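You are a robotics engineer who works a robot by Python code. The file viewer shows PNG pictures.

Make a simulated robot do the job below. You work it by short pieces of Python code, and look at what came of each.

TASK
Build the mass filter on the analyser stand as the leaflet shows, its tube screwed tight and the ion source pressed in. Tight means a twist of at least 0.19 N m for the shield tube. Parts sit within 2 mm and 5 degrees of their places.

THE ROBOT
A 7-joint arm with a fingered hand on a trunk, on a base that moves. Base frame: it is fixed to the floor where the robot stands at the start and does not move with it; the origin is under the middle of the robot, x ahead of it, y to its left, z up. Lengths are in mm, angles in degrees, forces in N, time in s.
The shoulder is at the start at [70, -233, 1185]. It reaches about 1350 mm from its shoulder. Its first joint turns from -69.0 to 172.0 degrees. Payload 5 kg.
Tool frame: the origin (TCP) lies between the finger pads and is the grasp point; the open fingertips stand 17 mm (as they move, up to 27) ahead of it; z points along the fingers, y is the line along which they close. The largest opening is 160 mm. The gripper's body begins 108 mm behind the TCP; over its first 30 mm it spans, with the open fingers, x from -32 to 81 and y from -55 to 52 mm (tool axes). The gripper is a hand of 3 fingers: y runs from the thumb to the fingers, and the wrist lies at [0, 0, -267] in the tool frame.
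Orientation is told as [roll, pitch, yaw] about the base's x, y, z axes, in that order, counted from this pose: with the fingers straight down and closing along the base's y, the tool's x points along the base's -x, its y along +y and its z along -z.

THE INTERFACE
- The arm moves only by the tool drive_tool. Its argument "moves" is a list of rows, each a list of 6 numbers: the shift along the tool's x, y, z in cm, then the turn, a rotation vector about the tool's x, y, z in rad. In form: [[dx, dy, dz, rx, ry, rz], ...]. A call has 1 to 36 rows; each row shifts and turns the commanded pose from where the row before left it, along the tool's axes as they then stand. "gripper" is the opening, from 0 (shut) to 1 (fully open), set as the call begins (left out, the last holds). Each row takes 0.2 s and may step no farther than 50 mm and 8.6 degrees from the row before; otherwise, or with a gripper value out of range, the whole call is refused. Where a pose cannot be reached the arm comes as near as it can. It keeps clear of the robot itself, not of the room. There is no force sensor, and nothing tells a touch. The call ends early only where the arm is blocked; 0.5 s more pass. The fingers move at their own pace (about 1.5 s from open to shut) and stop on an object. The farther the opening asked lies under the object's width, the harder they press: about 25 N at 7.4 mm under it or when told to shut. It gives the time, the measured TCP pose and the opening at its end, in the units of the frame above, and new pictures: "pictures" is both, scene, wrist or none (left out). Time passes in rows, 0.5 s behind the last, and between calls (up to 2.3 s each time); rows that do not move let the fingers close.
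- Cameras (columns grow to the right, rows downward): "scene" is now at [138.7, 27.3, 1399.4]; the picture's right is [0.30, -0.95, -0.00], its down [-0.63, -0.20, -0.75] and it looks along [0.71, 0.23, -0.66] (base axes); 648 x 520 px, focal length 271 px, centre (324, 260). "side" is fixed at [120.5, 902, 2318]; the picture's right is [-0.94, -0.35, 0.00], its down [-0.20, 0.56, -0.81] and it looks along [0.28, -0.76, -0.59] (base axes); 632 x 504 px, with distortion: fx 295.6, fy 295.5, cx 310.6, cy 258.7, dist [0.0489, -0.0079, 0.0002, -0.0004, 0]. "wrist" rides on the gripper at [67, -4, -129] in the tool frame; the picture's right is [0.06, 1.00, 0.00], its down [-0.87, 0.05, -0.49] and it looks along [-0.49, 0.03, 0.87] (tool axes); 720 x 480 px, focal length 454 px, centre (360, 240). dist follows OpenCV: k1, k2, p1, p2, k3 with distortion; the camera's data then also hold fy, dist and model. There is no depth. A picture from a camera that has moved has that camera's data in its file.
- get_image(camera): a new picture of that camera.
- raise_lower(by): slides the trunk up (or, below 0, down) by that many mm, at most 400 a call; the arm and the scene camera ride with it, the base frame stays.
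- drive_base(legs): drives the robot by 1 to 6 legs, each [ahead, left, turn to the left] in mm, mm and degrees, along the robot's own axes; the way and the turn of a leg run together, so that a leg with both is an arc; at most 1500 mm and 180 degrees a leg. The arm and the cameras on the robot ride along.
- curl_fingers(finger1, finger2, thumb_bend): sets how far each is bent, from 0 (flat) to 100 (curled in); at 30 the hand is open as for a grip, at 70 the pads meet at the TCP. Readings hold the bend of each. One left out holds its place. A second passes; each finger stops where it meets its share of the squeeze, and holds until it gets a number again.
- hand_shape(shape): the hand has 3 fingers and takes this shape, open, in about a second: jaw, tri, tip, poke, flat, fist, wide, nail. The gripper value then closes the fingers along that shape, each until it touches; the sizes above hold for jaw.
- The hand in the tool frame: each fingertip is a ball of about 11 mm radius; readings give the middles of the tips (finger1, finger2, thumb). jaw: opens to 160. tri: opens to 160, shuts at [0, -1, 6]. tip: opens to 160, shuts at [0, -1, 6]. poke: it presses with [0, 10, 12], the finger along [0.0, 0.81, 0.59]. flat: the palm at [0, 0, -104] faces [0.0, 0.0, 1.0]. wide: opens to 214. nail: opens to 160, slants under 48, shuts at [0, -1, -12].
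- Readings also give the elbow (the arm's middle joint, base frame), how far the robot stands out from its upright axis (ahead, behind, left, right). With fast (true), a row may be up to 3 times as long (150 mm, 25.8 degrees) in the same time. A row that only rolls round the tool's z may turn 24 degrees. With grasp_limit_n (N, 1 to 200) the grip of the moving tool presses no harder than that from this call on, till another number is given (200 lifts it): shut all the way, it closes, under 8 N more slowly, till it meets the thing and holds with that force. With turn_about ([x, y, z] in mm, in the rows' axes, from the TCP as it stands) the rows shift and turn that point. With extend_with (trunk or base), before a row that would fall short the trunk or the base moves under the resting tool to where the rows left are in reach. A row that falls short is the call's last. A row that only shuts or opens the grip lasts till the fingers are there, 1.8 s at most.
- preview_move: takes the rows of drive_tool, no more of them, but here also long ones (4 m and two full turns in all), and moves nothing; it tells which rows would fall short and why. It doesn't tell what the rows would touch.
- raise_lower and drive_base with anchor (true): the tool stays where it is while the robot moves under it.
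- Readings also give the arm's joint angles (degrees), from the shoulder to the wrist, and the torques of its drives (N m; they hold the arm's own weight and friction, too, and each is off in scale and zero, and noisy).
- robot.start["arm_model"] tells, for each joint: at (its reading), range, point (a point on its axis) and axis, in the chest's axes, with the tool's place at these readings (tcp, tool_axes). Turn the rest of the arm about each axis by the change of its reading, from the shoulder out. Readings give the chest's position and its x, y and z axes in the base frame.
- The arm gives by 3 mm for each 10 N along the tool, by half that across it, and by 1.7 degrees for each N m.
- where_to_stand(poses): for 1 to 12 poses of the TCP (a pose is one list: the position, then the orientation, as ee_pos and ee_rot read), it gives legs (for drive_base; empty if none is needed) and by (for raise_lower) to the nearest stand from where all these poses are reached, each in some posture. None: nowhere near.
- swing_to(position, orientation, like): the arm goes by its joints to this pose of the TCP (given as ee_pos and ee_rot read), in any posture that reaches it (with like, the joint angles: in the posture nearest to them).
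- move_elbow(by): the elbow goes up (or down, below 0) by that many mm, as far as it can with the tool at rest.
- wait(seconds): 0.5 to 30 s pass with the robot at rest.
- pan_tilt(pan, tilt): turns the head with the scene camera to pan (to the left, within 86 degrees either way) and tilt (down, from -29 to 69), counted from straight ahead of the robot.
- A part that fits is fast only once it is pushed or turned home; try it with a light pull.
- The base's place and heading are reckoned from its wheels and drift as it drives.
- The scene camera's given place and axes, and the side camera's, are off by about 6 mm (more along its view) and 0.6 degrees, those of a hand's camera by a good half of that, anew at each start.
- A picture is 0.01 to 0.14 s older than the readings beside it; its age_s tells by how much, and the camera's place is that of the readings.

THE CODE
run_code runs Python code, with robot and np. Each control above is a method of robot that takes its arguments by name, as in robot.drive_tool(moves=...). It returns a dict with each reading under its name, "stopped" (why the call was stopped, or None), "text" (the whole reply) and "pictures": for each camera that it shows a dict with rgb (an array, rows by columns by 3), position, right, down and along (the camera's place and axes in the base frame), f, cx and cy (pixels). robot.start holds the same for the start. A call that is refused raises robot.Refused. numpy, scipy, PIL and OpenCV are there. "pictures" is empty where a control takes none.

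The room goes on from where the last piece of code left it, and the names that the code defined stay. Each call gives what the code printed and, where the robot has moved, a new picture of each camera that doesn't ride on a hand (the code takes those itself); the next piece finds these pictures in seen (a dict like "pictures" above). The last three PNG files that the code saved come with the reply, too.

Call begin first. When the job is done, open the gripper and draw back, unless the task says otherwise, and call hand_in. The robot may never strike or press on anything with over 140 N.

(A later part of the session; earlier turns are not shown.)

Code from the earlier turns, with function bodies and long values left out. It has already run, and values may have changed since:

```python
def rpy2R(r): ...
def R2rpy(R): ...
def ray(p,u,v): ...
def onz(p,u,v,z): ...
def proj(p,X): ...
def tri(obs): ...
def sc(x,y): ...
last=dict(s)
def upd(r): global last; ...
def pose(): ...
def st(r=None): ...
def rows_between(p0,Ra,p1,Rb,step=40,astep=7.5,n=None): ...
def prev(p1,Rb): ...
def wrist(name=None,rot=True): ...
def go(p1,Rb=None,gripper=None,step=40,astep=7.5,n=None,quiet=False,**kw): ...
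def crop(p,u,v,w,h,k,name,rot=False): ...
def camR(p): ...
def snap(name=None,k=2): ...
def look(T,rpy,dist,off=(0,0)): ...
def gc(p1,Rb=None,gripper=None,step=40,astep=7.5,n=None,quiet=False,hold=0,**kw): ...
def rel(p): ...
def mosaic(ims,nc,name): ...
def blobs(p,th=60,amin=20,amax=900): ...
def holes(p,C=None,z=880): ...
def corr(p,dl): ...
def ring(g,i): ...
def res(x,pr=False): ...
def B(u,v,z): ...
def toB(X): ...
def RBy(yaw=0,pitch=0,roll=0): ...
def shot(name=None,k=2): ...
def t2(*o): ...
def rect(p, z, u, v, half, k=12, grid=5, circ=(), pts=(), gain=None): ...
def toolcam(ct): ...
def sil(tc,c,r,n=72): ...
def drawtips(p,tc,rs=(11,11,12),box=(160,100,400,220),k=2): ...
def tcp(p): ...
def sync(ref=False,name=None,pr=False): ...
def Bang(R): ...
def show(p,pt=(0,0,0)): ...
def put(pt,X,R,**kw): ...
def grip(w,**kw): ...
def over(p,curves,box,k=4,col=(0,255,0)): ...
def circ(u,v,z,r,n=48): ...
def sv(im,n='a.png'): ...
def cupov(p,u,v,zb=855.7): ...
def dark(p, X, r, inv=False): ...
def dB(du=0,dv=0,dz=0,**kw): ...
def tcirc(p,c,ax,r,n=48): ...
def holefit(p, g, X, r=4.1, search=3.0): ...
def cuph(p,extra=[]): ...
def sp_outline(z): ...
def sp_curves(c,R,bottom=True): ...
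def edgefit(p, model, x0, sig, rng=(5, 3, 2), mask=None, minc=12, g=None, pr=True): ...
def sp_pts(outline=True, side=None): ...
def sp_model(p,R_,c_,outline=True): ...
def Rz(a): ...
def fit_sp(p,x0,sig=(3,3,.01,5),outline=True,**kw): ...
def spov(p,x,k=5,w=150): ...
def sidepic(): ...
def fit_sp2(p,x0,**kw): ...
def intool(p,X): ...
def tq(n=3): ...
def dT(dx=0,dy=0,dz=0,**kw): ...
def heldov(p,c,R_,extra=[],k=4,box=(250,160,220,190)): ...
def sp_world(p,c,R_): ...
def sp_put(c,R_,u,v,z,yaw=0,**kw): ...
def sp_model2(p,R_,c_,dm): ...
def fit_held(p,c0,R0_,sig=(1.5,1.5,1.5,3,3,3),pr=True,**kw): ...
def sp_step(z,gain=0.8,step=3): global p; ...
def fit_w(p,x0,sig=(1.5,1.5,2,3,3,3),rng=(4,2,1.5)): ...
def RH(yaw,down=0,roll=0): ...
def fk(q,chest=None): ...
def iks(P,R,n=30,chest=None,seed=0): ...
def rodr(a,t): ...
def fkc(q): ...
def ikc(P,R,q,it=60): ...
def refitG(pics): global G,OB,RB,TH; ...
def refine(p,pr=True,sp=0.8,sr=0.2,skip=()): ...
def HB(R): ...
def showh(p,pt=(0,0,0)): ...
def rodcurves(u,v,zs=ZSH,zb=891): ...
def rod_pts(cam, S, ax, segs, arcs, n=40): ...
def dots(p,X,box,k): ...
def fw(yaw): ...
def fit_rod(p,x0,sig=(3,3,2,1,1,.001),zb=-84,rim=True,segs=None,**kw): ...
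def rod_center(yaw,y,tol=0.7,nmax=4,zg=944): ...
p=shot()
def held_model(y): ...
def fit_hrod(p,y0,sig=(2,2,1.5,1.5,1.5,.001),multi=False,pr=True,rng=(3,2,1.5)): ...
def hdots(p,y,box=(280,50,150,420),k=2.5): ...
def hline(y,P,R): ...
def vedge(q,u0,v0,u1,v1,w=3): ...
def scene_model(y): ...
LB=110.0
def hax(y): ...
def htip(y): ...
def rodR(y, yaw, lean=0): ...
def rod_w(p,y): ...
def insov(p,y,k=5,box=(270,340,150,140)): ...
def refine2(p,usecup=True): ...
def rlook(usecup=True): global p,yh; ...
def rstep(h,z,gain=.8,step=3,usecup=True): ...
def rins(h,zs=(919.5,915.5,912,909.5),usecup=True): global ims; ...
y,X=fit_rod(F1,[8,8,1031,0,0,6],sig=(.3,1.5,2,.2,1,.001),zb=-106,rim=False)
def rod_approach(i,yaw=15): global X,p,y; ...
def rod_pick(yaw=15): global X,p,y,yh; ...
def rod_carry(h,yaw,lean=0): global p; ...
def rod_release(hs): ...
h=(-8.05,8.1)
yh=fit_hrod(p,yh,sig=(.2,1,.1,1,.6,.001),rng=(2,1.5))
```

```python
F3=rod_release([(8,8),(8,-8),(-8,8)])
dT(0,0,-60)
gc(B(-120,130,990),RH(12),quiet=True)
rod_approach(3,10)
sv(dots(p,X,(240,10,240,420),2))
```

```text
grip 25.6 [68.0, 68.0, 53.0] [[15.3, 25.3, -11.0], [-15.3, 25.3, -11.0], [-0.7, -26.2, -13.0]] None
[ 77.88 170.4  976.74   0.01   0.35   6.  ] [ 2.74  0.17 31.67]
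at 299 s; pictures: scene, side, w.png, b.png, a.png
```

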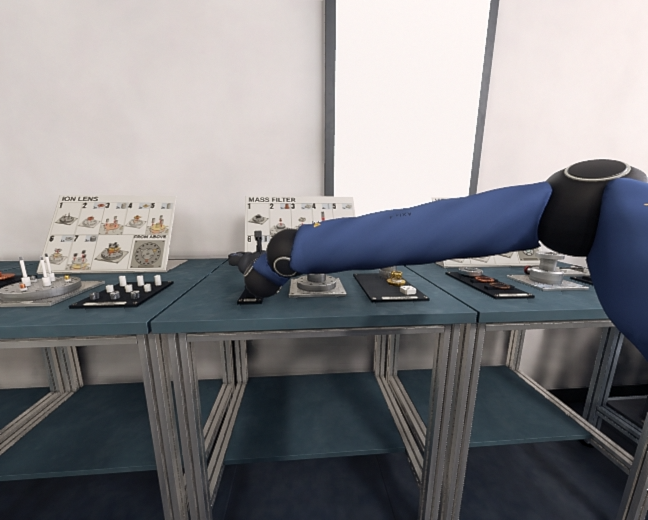

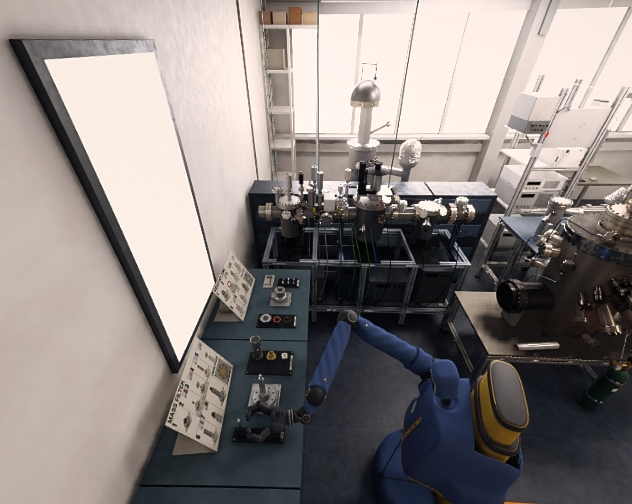

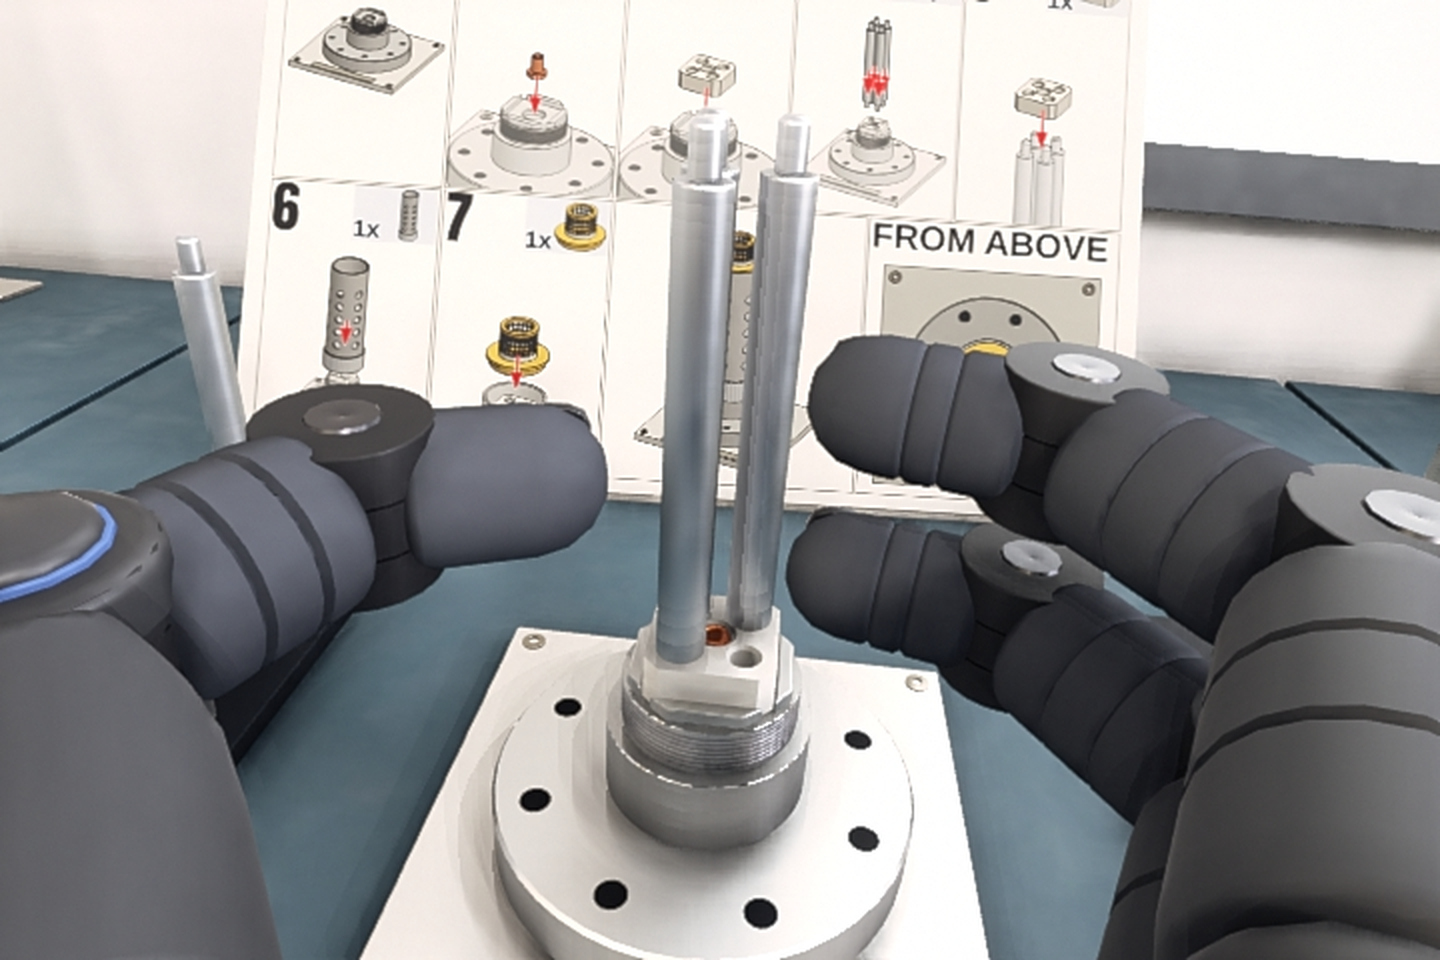

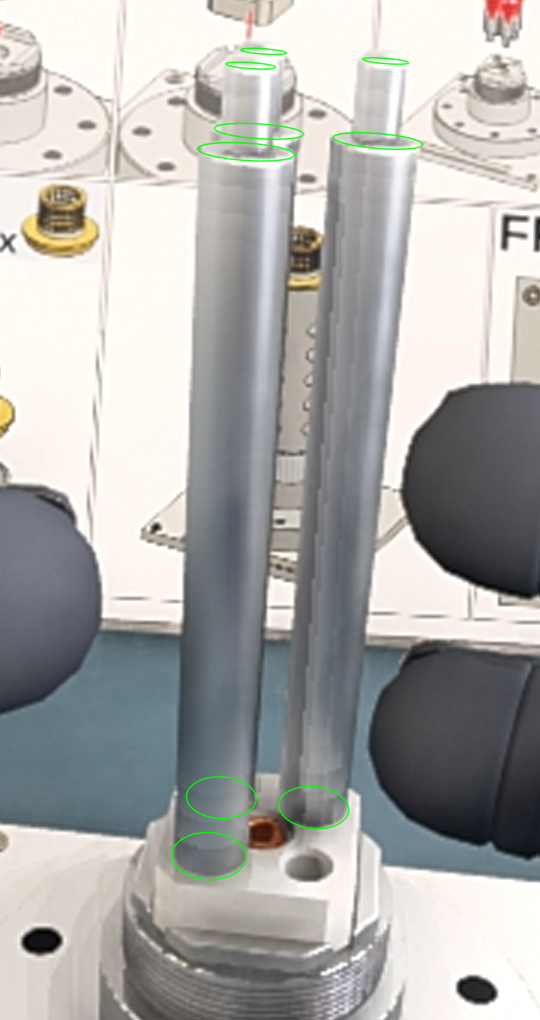

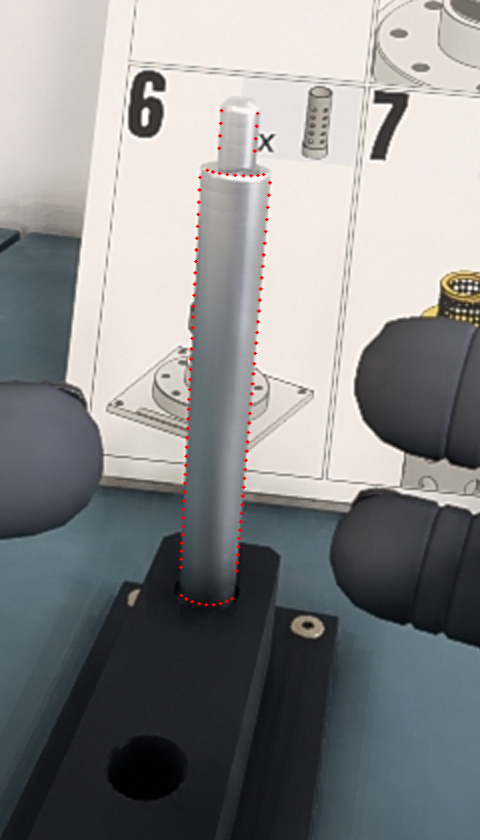

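```python
print(last['joint torques'])
for sg in (.001,.3):
    y,X=fit_rod(p,[75.3,170,977.5,0,0,6],sig=(3,3,2,.05,.5,sg))
_fit_rod=fit_rod
def fit_rod(p,x0,sig=None,**kw):
    sig=list(sig);sig[5]=.3;sig[3]=.05;return _fit_rod(p,x0,sig=sig,**kw)
p,y,X=rod_center(10,y,zg=944,tol=.6)
sv(dots(p,X,(240,10,240,420),2.5))
```

```text
[49.83, 6.49, 19.9, -8.26, 1.84, -1.19, 0.13]
  fit [ 77.95 170.42 976.72   0.     0.35   6.  ] n 89 / 106 mad 0.12
  fit [ 75.01 169.92 977.33  -0.     0.32   5.88] n 90 / 106 mad 0.15
[ 75.06 169.93 977.32  -0.     0.33   5.88] err [ 2.75  0.15 28.81] ang [-0.36 -0.16  9.88]
[ 67.83 169.92 979.22   0.     0.14   5.58] err [-0.32  0.32 -6.44] ang [-0.22 -0.06  9.82]
[ 67.53 169.39 979.89   0.     0.2    5.55] err [-0.4   0.25 -0.8 ] ang [-0.33 -0.04  9.9 ]
[ 67.97 169.59 979.85   0.     0.22   5.57] err [-0.2  -0.07 -0.32] ang [-0.32 -0.04  9.9 ]
at 301 s; pictures: scene, side, a.png
```

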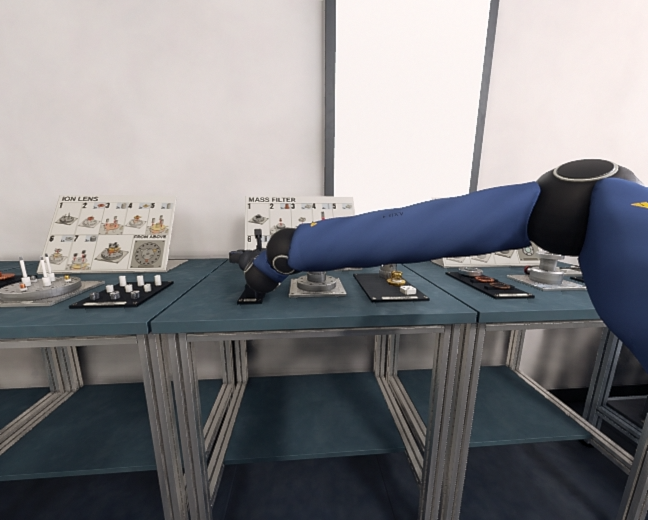

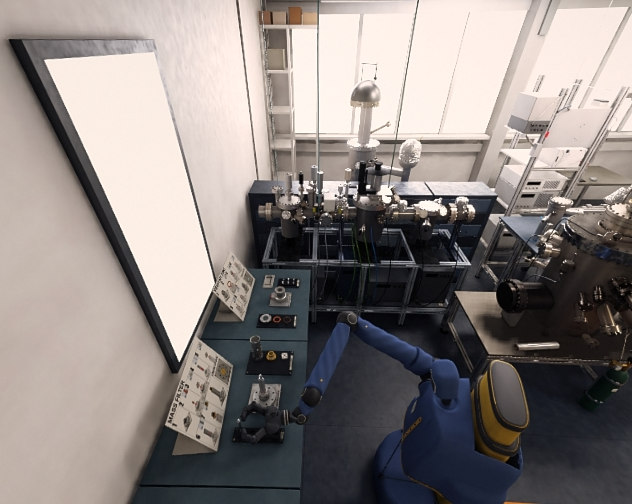

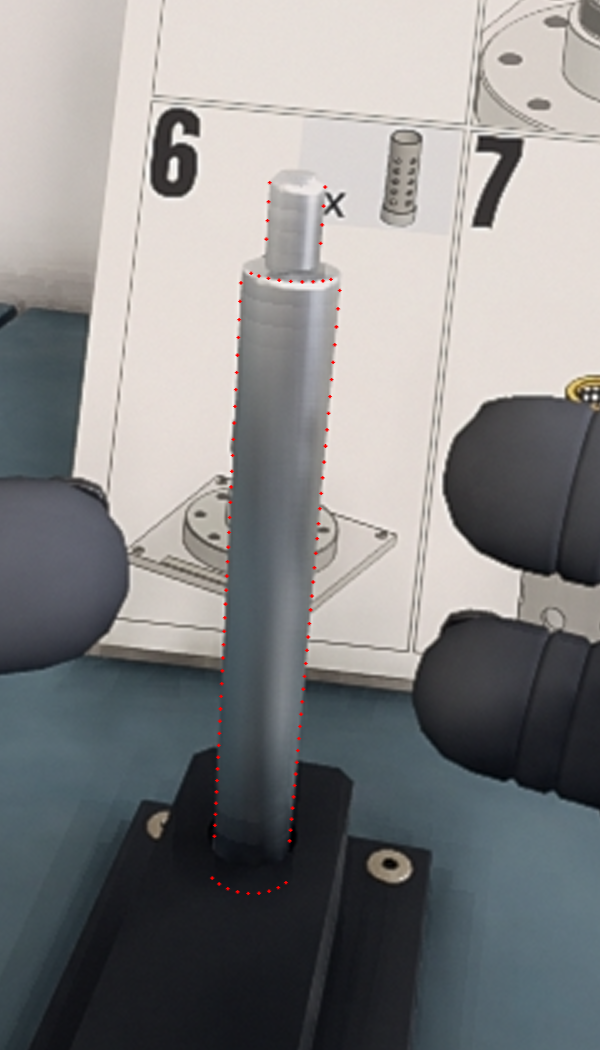

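```python
def fit_rod(p,x0,sig=None,**kw):
    sig=list(sig);sig[5]=.001;sig[3]=.05;x0=np.array(x0,float);x0[5]=5.89;return _fit_rod(p,x0,sig=sig,**kw)
y=np.array([75.0,170.6,977.6,0,.2,5.89])
p,y,X=rod_center(10,y,zg=943,tol=.6)
sv(dots(p,X,(240,10,240,420),2.5))
```

```text
[ 75.12 170.76 978.02   0.     0.23   5.89] err [-1.2  -0.    6.93] ang [-0.32 -0.04  9.9 ]
[ 75.64 170.27 978.1   -0.     0.24   5.89] err [ 0.28 -0.02 -0.02] ang [-0.3  -0.1   9.89]
at 302 s; pictures: scene, side, a.png
```

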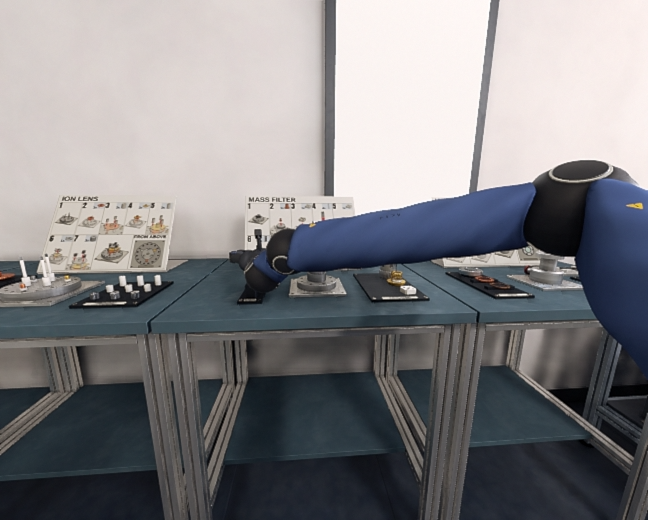

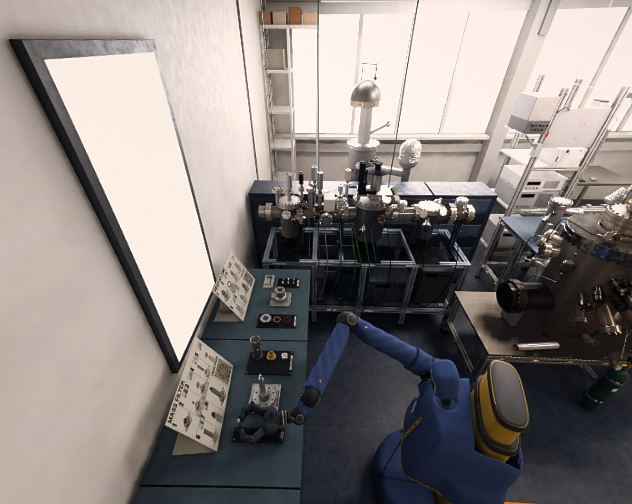

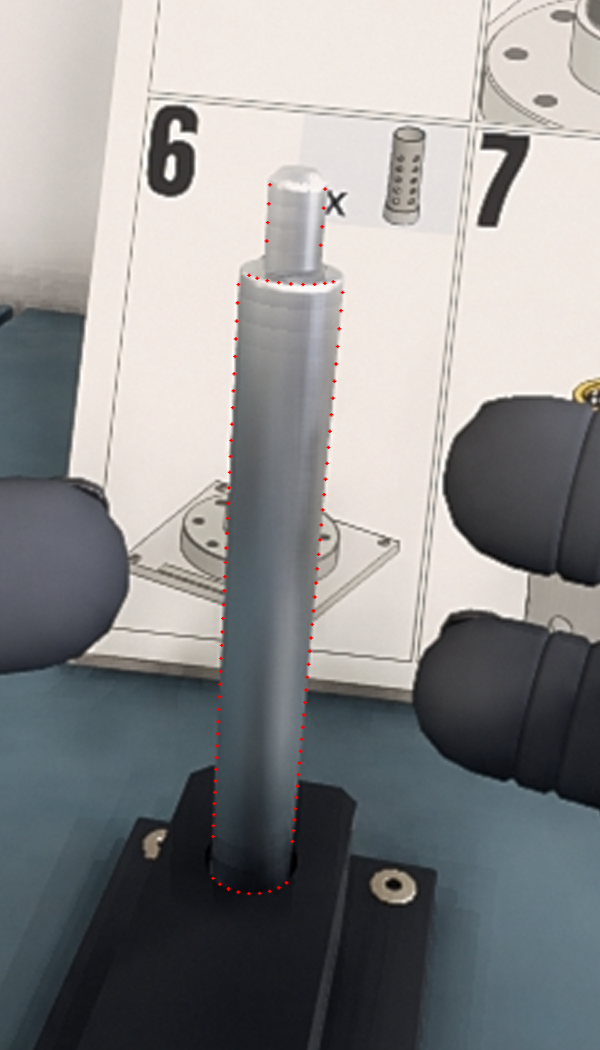

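```python
rod_pick(10)
```

```text
[ 75.59 170.26 978.11   0.     0.24   5.89] err [ 0.28 -0.02 -0.07] ang [-0.3  -0.1   9.89]
  grip 15.6 [71.0, 71.0, 57.0] [[14.4, 17.5, -12.1], [-14.8, 17.4, -11.9], [0.4, -20.8, -12.8]] None
  grip 3.6 [74.0, 74.0, 60.0] [[15.4, 11.3, -12.2], [-14.6, 10.8, -11.5], [0.1, -16.5, -13.3]] None
3.0 [[15.4, 11.3, -12.2], [-15.2, 11.2, -10.3], [-0.6, -14.7, -13.4]] pre [35.39 -1.53 -3.31]
  fit [ 35.12  -2.14   0.39  -0.18   1.7  110.  ] n 124 / 141 mad 0.31
at 308 s; pictures: scene, side, a.png
```

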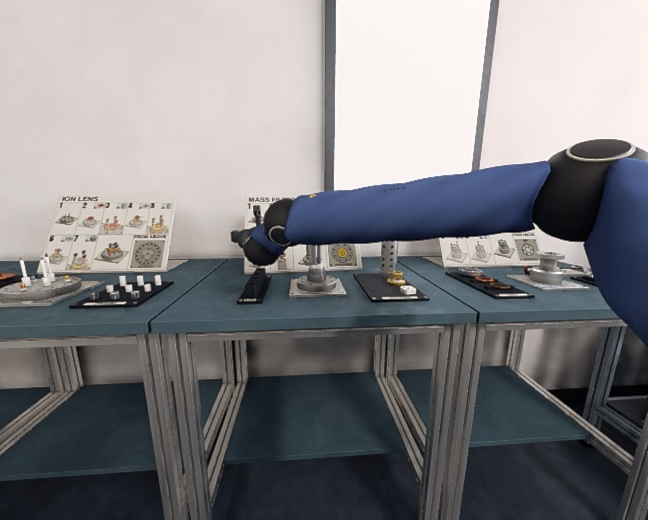

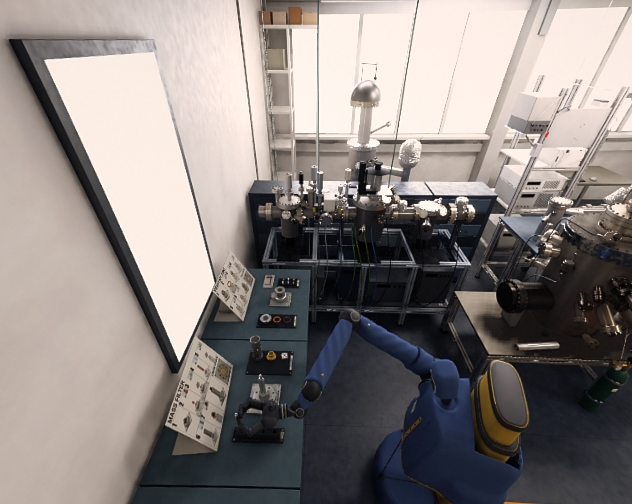

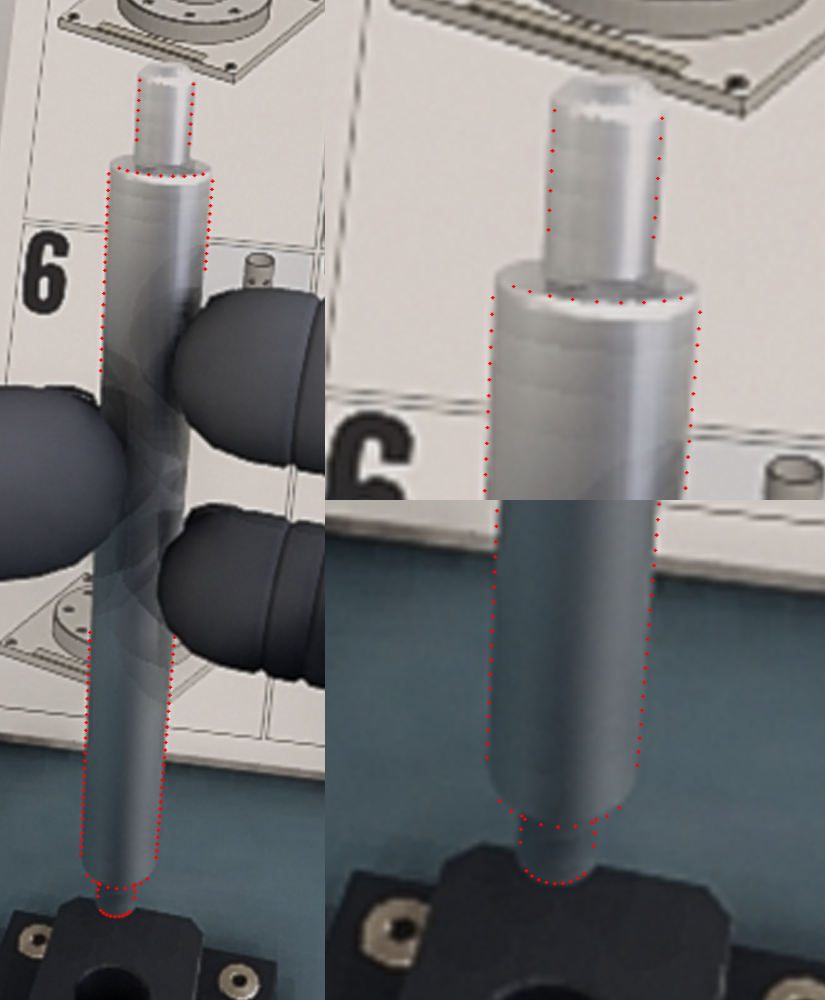

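```python
yh=fit_hrod(p,[35.45,-2.14,-.9,-.18,.9,LB],sig=(.3,1,.02,1,.6,.001),rng=(1.5,1.2))
h=(-8.05,-7.9)
put(htip(yh),B(-60,150,928),rodR(yh,10))
_r2=refine2
def refine2(p,usecup=True): return _r2(p,False)
rod_carry(h,45,0.7)
```

```text
fit [ 35.57  -2.07  -0.9   -0.12   0.64 110.  ] n 109 / 141 mad 0.22
[106.7, 34.5, -90.3, 104.6, -6.0, -5.8, -164.6]
n 4 res 0.05 tip [-29.8  -30.78 936.94] tilt [-0.15 -0.25] | slip [-0.24 -0.05 -0.02  0.13  0.61] tip2 [-30.96 -31.46 936.7 ] tq [50.87, -5.71, 23.55, -5.18, 3.78, -0.4, 0.31]
n 2 res 0.01 tip [-11.37  -9.78 930.77] tilt [-0.49 -0.72] | slip [-0.26  0.07  0.03  0.2   0.82] tip2 [-12.82 -10.71 930.5 ] tq [51.91, -3.19, 24.19, -3.92, 3.58, -0.44, 0.37]
at 314 s; pictures: scene, side, w.png, a.png
```

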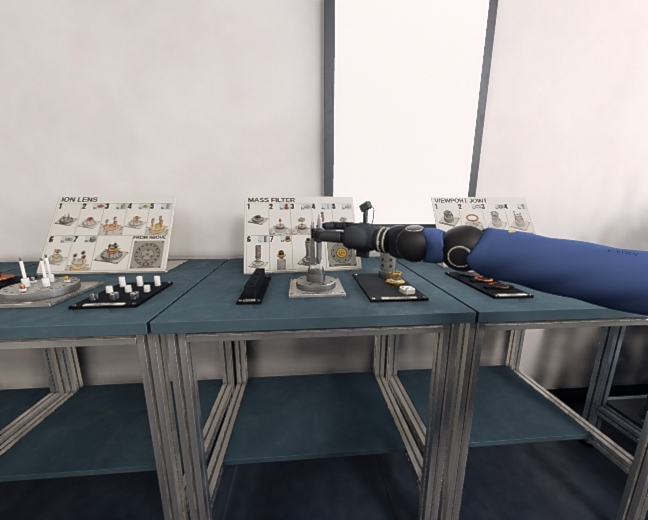

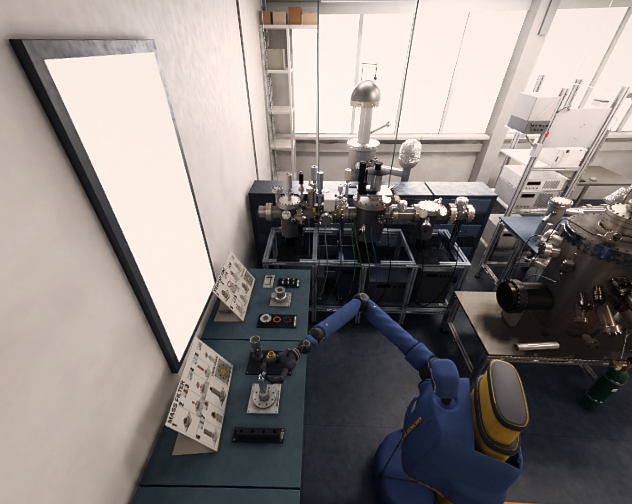

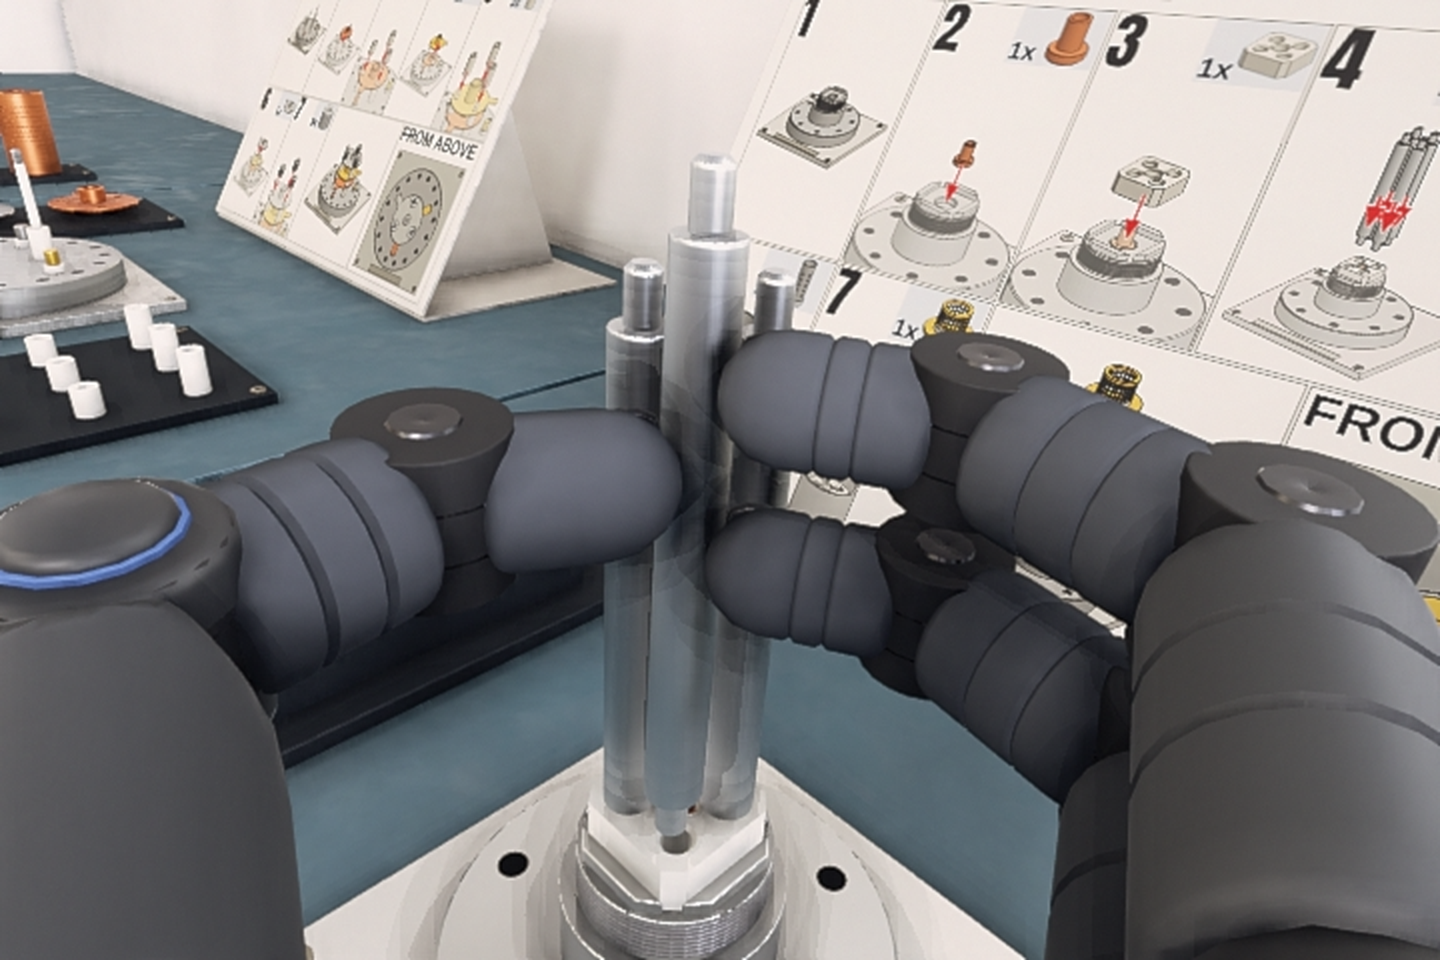

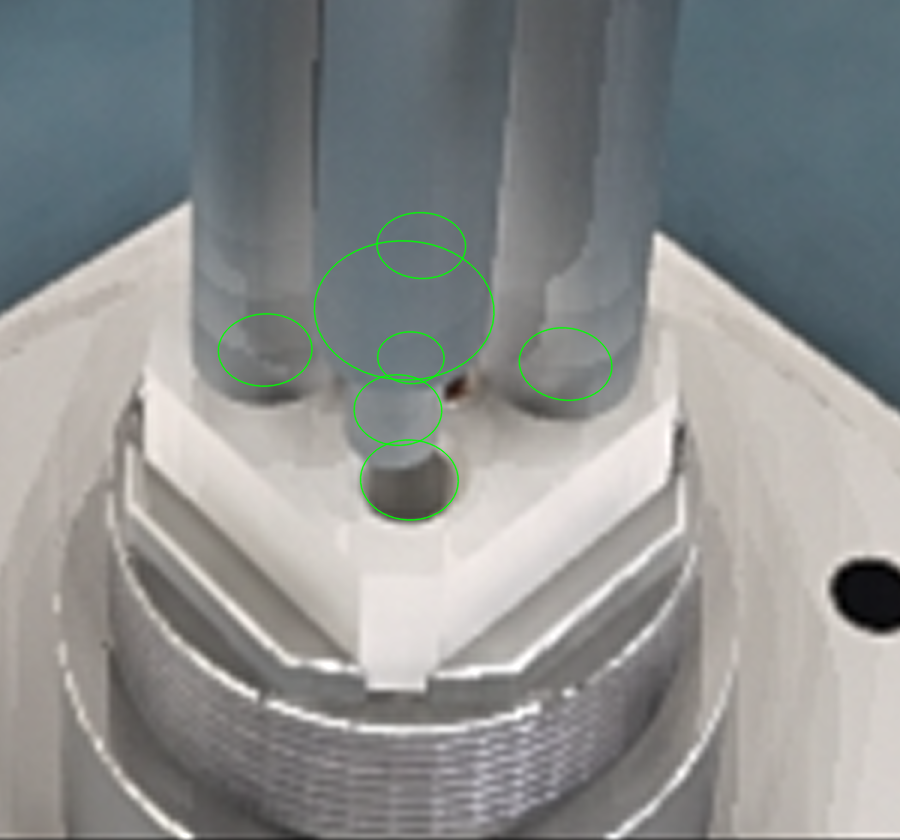

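```python
yh=fit_hrod(p,yh+[-.1,0,0,.2,1.05,0],sig=(.2,1,.05,.3,.6,.001),rng=(2,1.5));print(rod_w(p,yh))
i0=insov(p,yh,5,(290,340,110,130))
put(htip(yh),B(h[0]-1,h[1]-1,927),rodR(yh,45,.5),step=2);rlook()
t,y2=rstep(h,923.5,.8)
mosaic([i0,insov(p,yh,5,(290,340,110,130)),over(p,[],(290,340,110,130),5)],3,'a.png')
```

```text
fit [ 35.32  -2.01  -0.89   0.08   1.52 110.  ] n 119 / 141 mad 0.36
(array([-12.93, -10.84, 930.51]), array([ 0.28, -0.23]))
n 2 res 0.02 tip [-10.01  -9.77 927.15] tilt [-0.51 -0.37] | slip [-0.01  0.07  0.04  0.01 -0.05] tip2 [ -9.88  -9.69 927.14] tq [51.86, -4.05, 23.45, -4.21, 3.76, -0.39, 0.25]
n 2 res 0.02 tip [ -8.59  -9.01 922.97] tilt [-0.5  -0.42] | slip [ 0.02  0.14 -0.03  0.08 -0.09] tip2 [ -8.5   -8.88 922.99] tq [51.89, -4.63, 23.91, -4.05, 3.97, -0.43, 0.13]
at 316 s; pictures: scene, side, a.png
```

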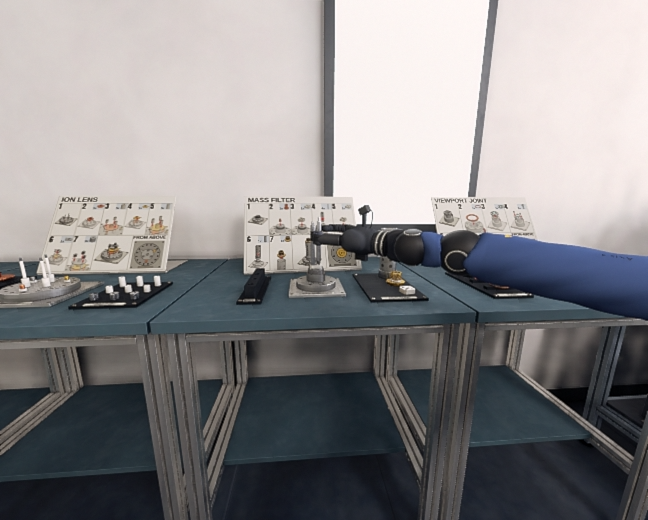

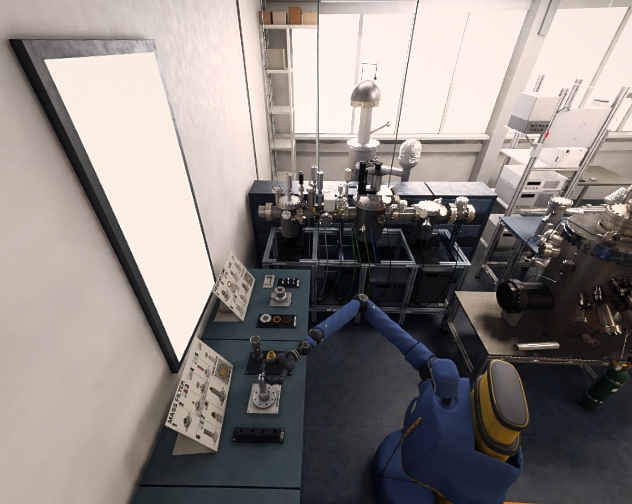

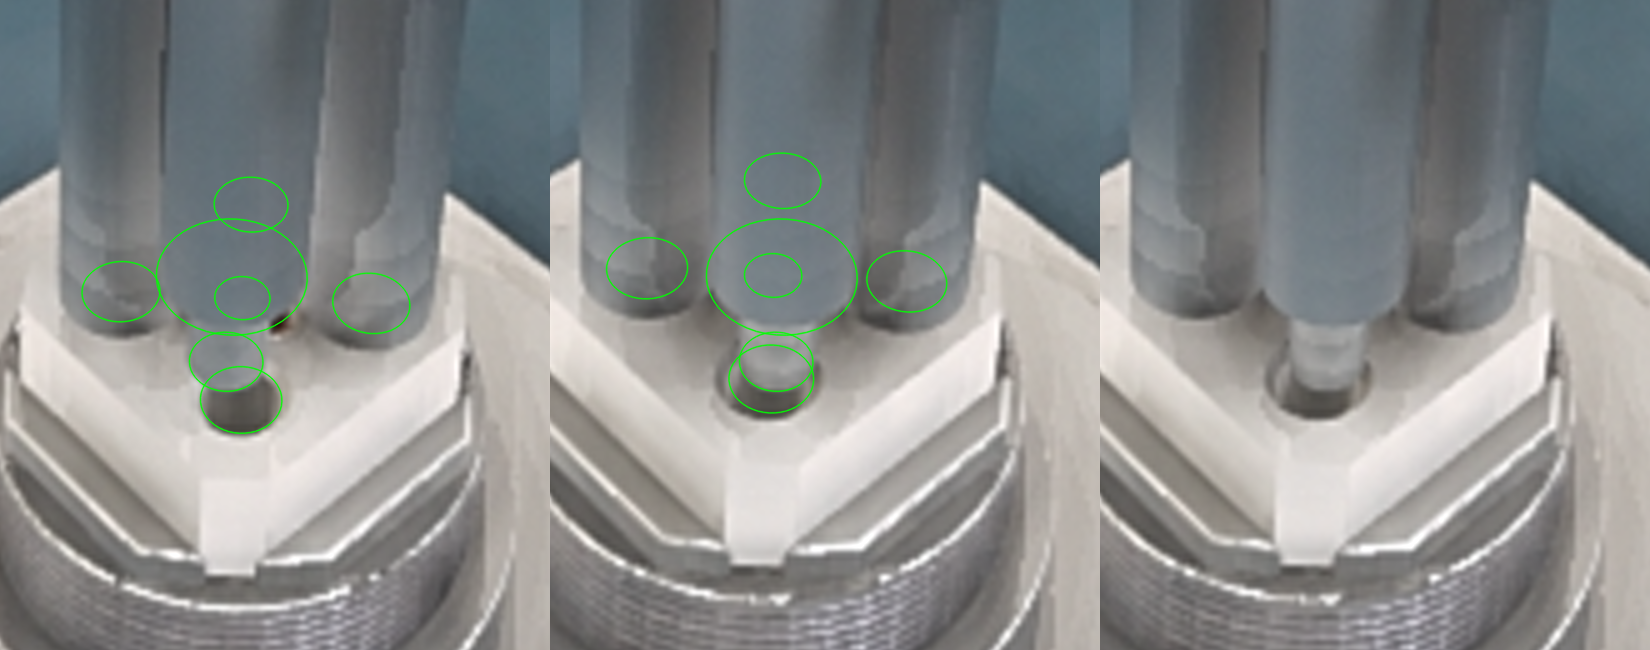

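```python
h=(-8.1,-7.7)
rstep(h,922.3,.8)
rins(h)
```

```text
n 2 res 0.01 tip [ -8.7   -8.23 922.7 ] tilt [-0.46 -0.49] | slip [-0.05 -0.02  0.16 -0.09 -0.03] tip2 [ -8.41  -8.19 922.65] tq [52.01, -3.4, 23.25, -4.95, 3.97, -0.5, 0.23]
n 2 res 0.02 tip [ -8.21  -7.64 920.32] tilt [-0.4  -0.39] | slip [-0.06 -0.02  0.25 -0.1  -0.07] tip2 [ -7.8   -7.49 920.28] tq [51.31, -5.26, 23.33, -4.48, 3.79, -0.19, 0.26]
n 2 res 0.02 tip [ -7.7   -7.8  915.44] tilt [-0.35 -0.43] | slip [ 0.05  0.04  0.1  -0.01  0.05] tip2 [ -7.67  -7.85 915.49] tq [51.08, -4.94, 23.71, -4.13, 3.84, -0.37, 0.14]
n 2 res 0.01 tip [ -8.11  -7.37 912.11] tilt [-0.41 -0.25] | slip [ 0.04 -0.01  0.2  -0.08  0.03] tip2 [ -7.9   -7.39 912.15] tq [51.18, -4.3, 23.57, -3.95, 3.94, -0.41, 0.18]
n 2 res 0.02 tip [ -8.46  -7.13 910.6 ] tilt [-0.67 -0.43] | slip [ 0.13 -0.05  0.15 -0.21  0.16] tip2 [ -8.33  -7.54 910.73] tq [49.5, -4.01, 21.14, -3.07, 2.91, 0.08, 0.26]
at 319 s; pictures: scene, side, a.png
```

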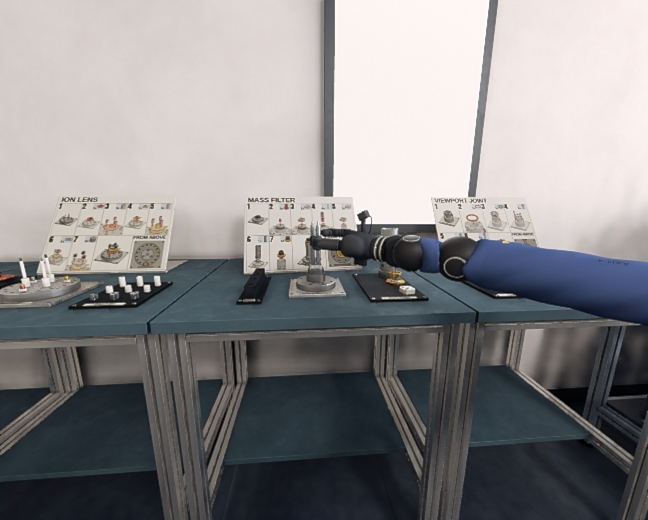

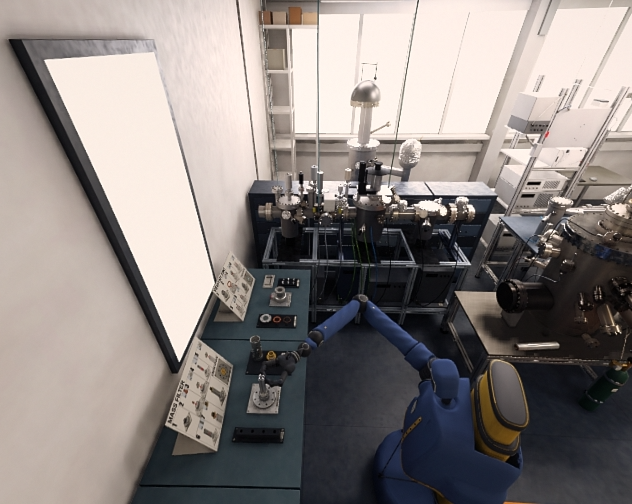

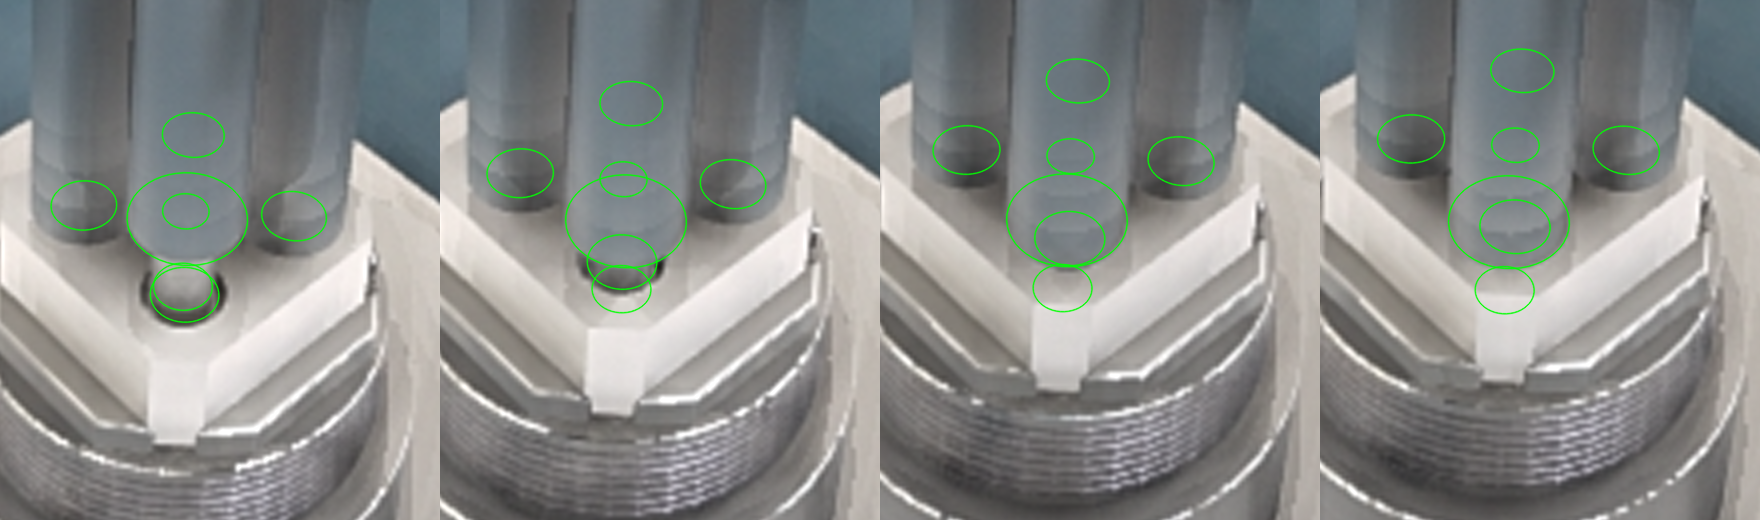

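```python
HS=[(8,8),(8,-8),(-8,8),(-8,-8)]
F4=rod_release(HS)
dT(0,0,-40)
gc(B(-70,-50,1080),RH(30,10),quiet=True)
gc(B(-25,-5,1090),RH(10,45))
F5=sync(True,None,True)
sv(rect(F5,1042,0,0,25,14,grid=0,circ=[(a,b,3.2) for a,b in HS]))
```

```text
grip 26.2 [68.0, 68.0, 53.0] [[14.8, 23.3, -10.5], [-14.9, 23.9, -11.7], [0.9, -25.9, -13.1]] None
t 327.0 pos [592.8, 217.8, 1090.3] rot [-0.4, 45.6, -151.2] w 26.4 stop None 
  q [135.2, 9.6, -94.4, 79.7, -67.4, 10.4, -128.4] tq [44.21, 3.4, 15.8, -9.4, 1.7, -0.85, 0.31] bend [68.0, 68.0, 53.0]
  holes [0 3 4 5 6] r 3.76 corr [-0.07 -0.08 -0.77 -0.09 -0.08  0.13] res 0.08
at 327 s; pictures: scene, side, w.png, b.png, a.png
```

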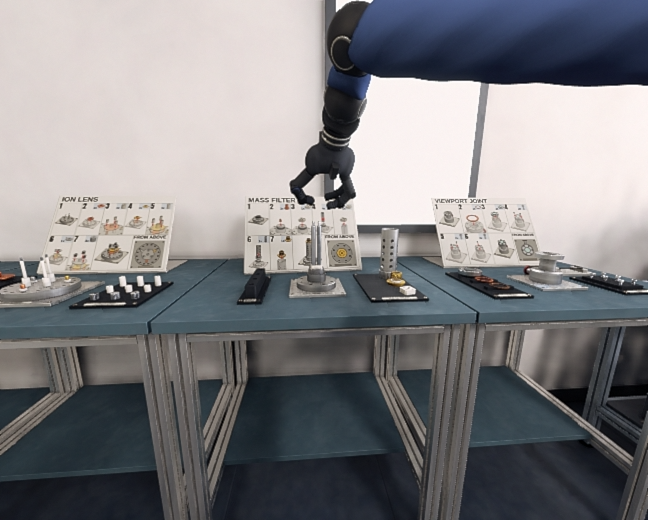

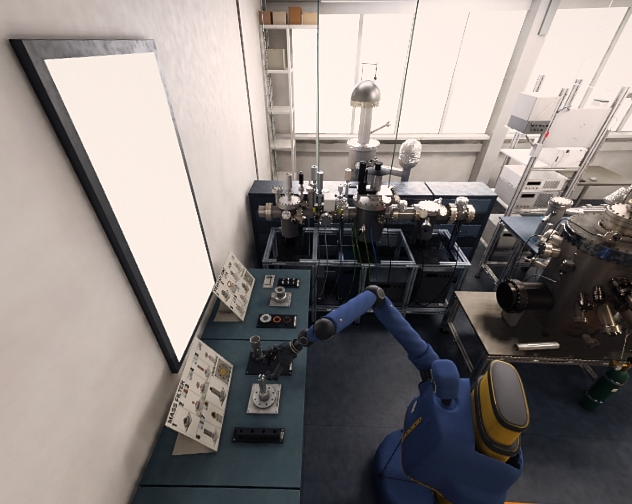

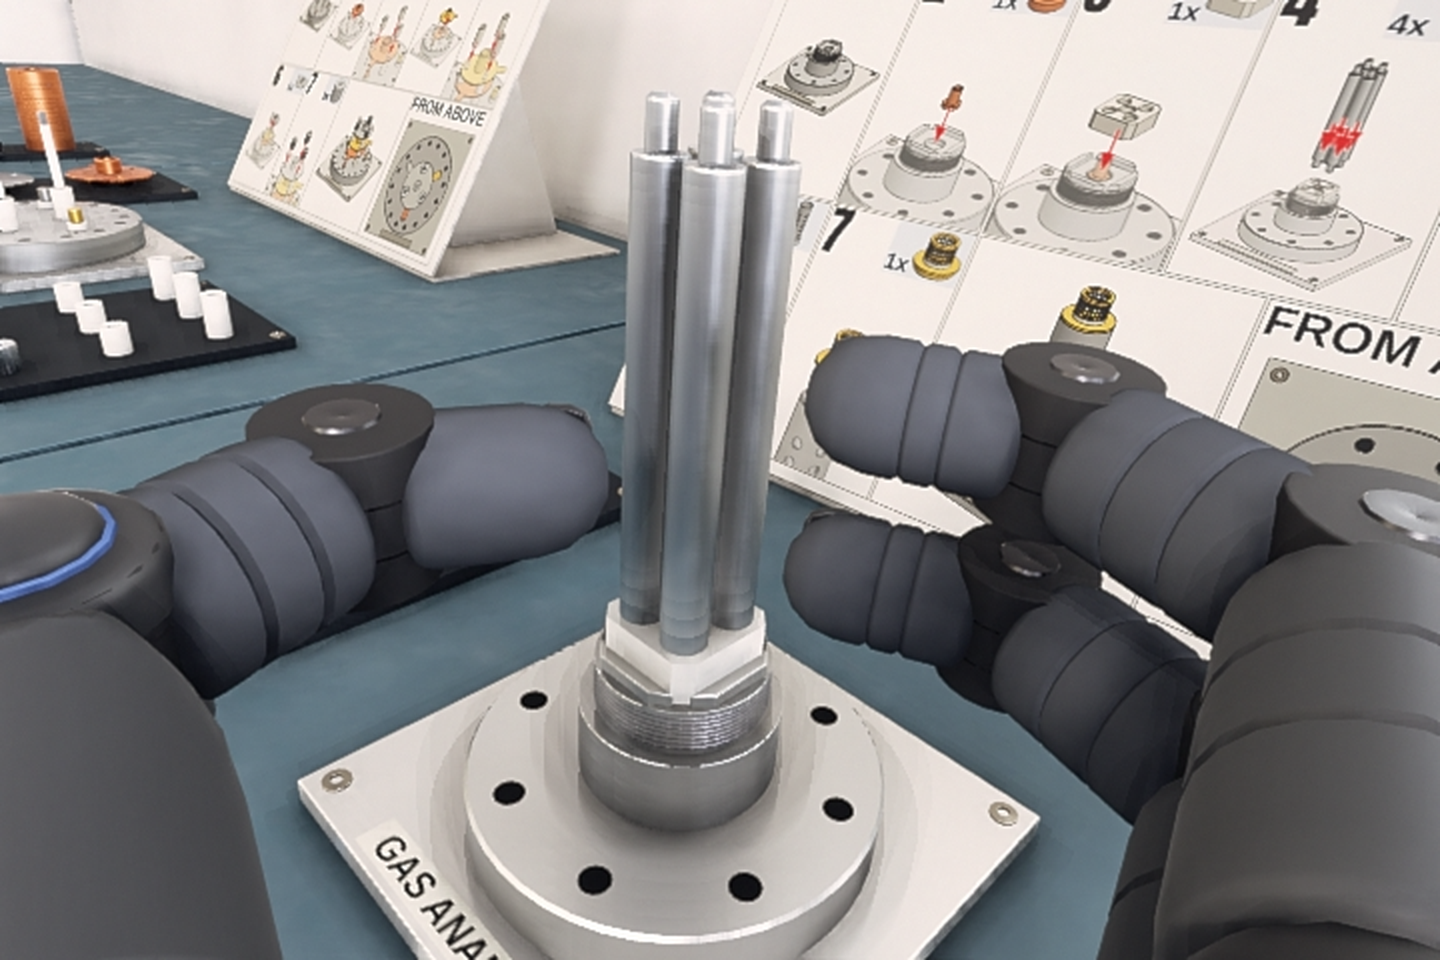

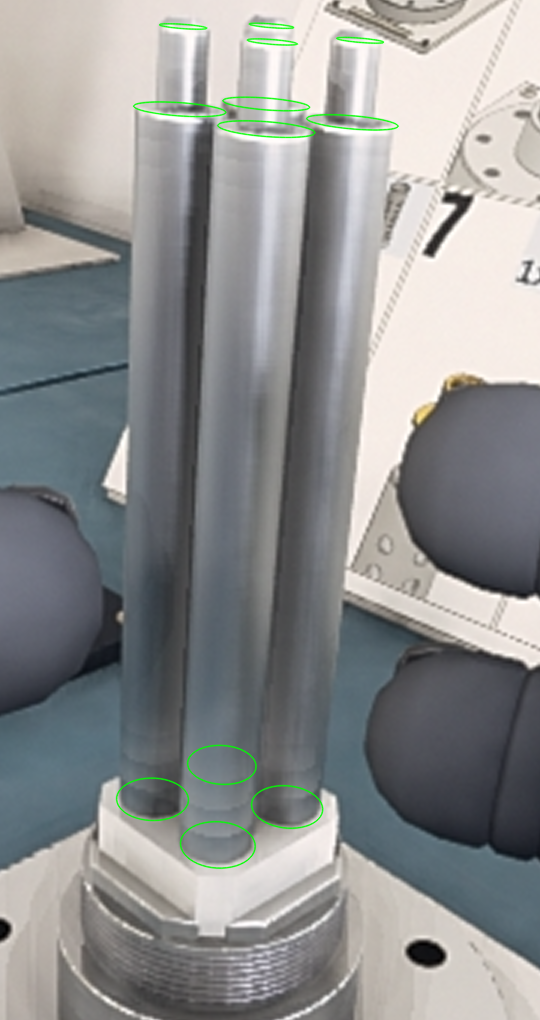

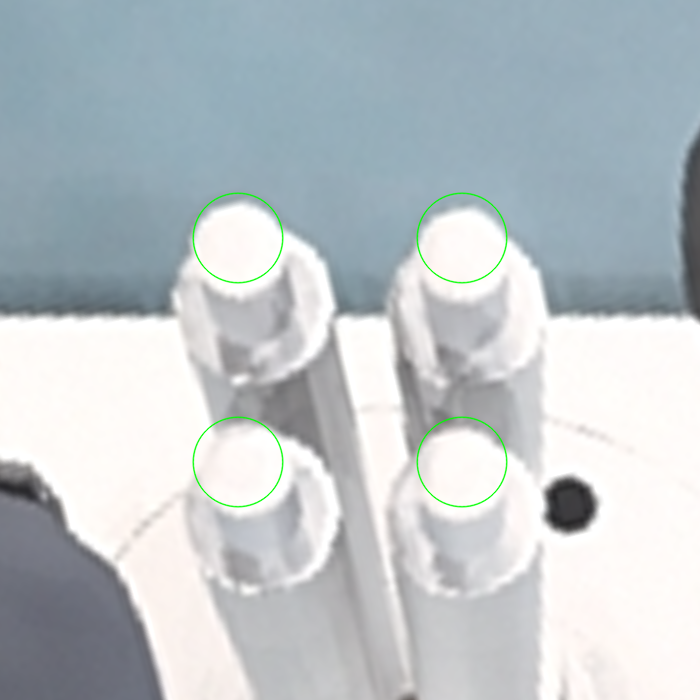

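```python
poses=[(B(-77,-242,857),RBy(100.8)),(B(0,0,1045),RBy(90)),(B(75,-236,1000),RBy(0)),(B(0,0,1190),RBy(0)),(B(0,0,1040),RBy(0)),(B(-3,-236,885),RBy(90)),(B(0,0,1085),RBy(90))]
res_=[]
for dx in (0,-80,-160,-270):
  for dy in (0,100):
    for dz in (-100,0,100,200):
        ch=np.array([3.4+dx,dy,1185+dz])
        o=[ikc(P-ch,R,[130,0,-110,100,-60,30,50],40) for P,R in poses]
        res_.append([dx,dy,dz,min(a[1] for a in o)]+[a[1] for a in o]+list(o[4][0]))
res_=np.array(res_);print(np.round(res_[np.argsort(-res_[:,3])][:14]).astype(int))
```

```text
[[   0  100  200   22   22   26   22   26   26   22   26  114    5 -117  110  -58   15   85]
 [   0  100  100   21   21   27   21   26   26   22   27  124    6 -116  111  -58   24   85]
 [ -80  100  200   21   22   25   21   25   24   22   25  113    4 -119  100  -60   18   76]
 [   0    0    0   20   24   20   22   20   20   24   20  131   -3 -113  100  -57   36   87]
 [   0  100    0   20   21   26   20   24   26   21   26  132    7 -114  109  -58   34   84]
 [ -80  100  100   20   21   25   20   24   25   21   25  122    5 -118  101  -59   27   76]
 [-160  100  200   19   22   23   19   23   23   22   23  111    3 -121   88  -61   22   67]
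 [   0    0  100   19   23   19   23   21   19   23   20  123   -4 -114  102  -58   27   88]
 [ -80  100    0   19   21   25   19   23   25   21   24  130    5 -118   99  -59   36   75]
 [   0  100 -100   18   20   25   19   18   25   20   24  140    7 -114  106  -59   44   81]
 [   0    0 -100   18   24   21   21   18   21   23   20  139   -2 -113   97  -58   46   84]
 [   0    0  200   18   23   18   23   20   18   23   19  113   -5 -115  101  -59   18   87]
 [-160  100  100   18   21   23   18   22   23   21   23  120    2 -121   89  -61   30   67]
 [ -80    0  100   18   23   18   21   18   18   23   18  121   -5 -117   92  -59   30   78]]
at 327 s; pictures: none, as the robot has not moved
```

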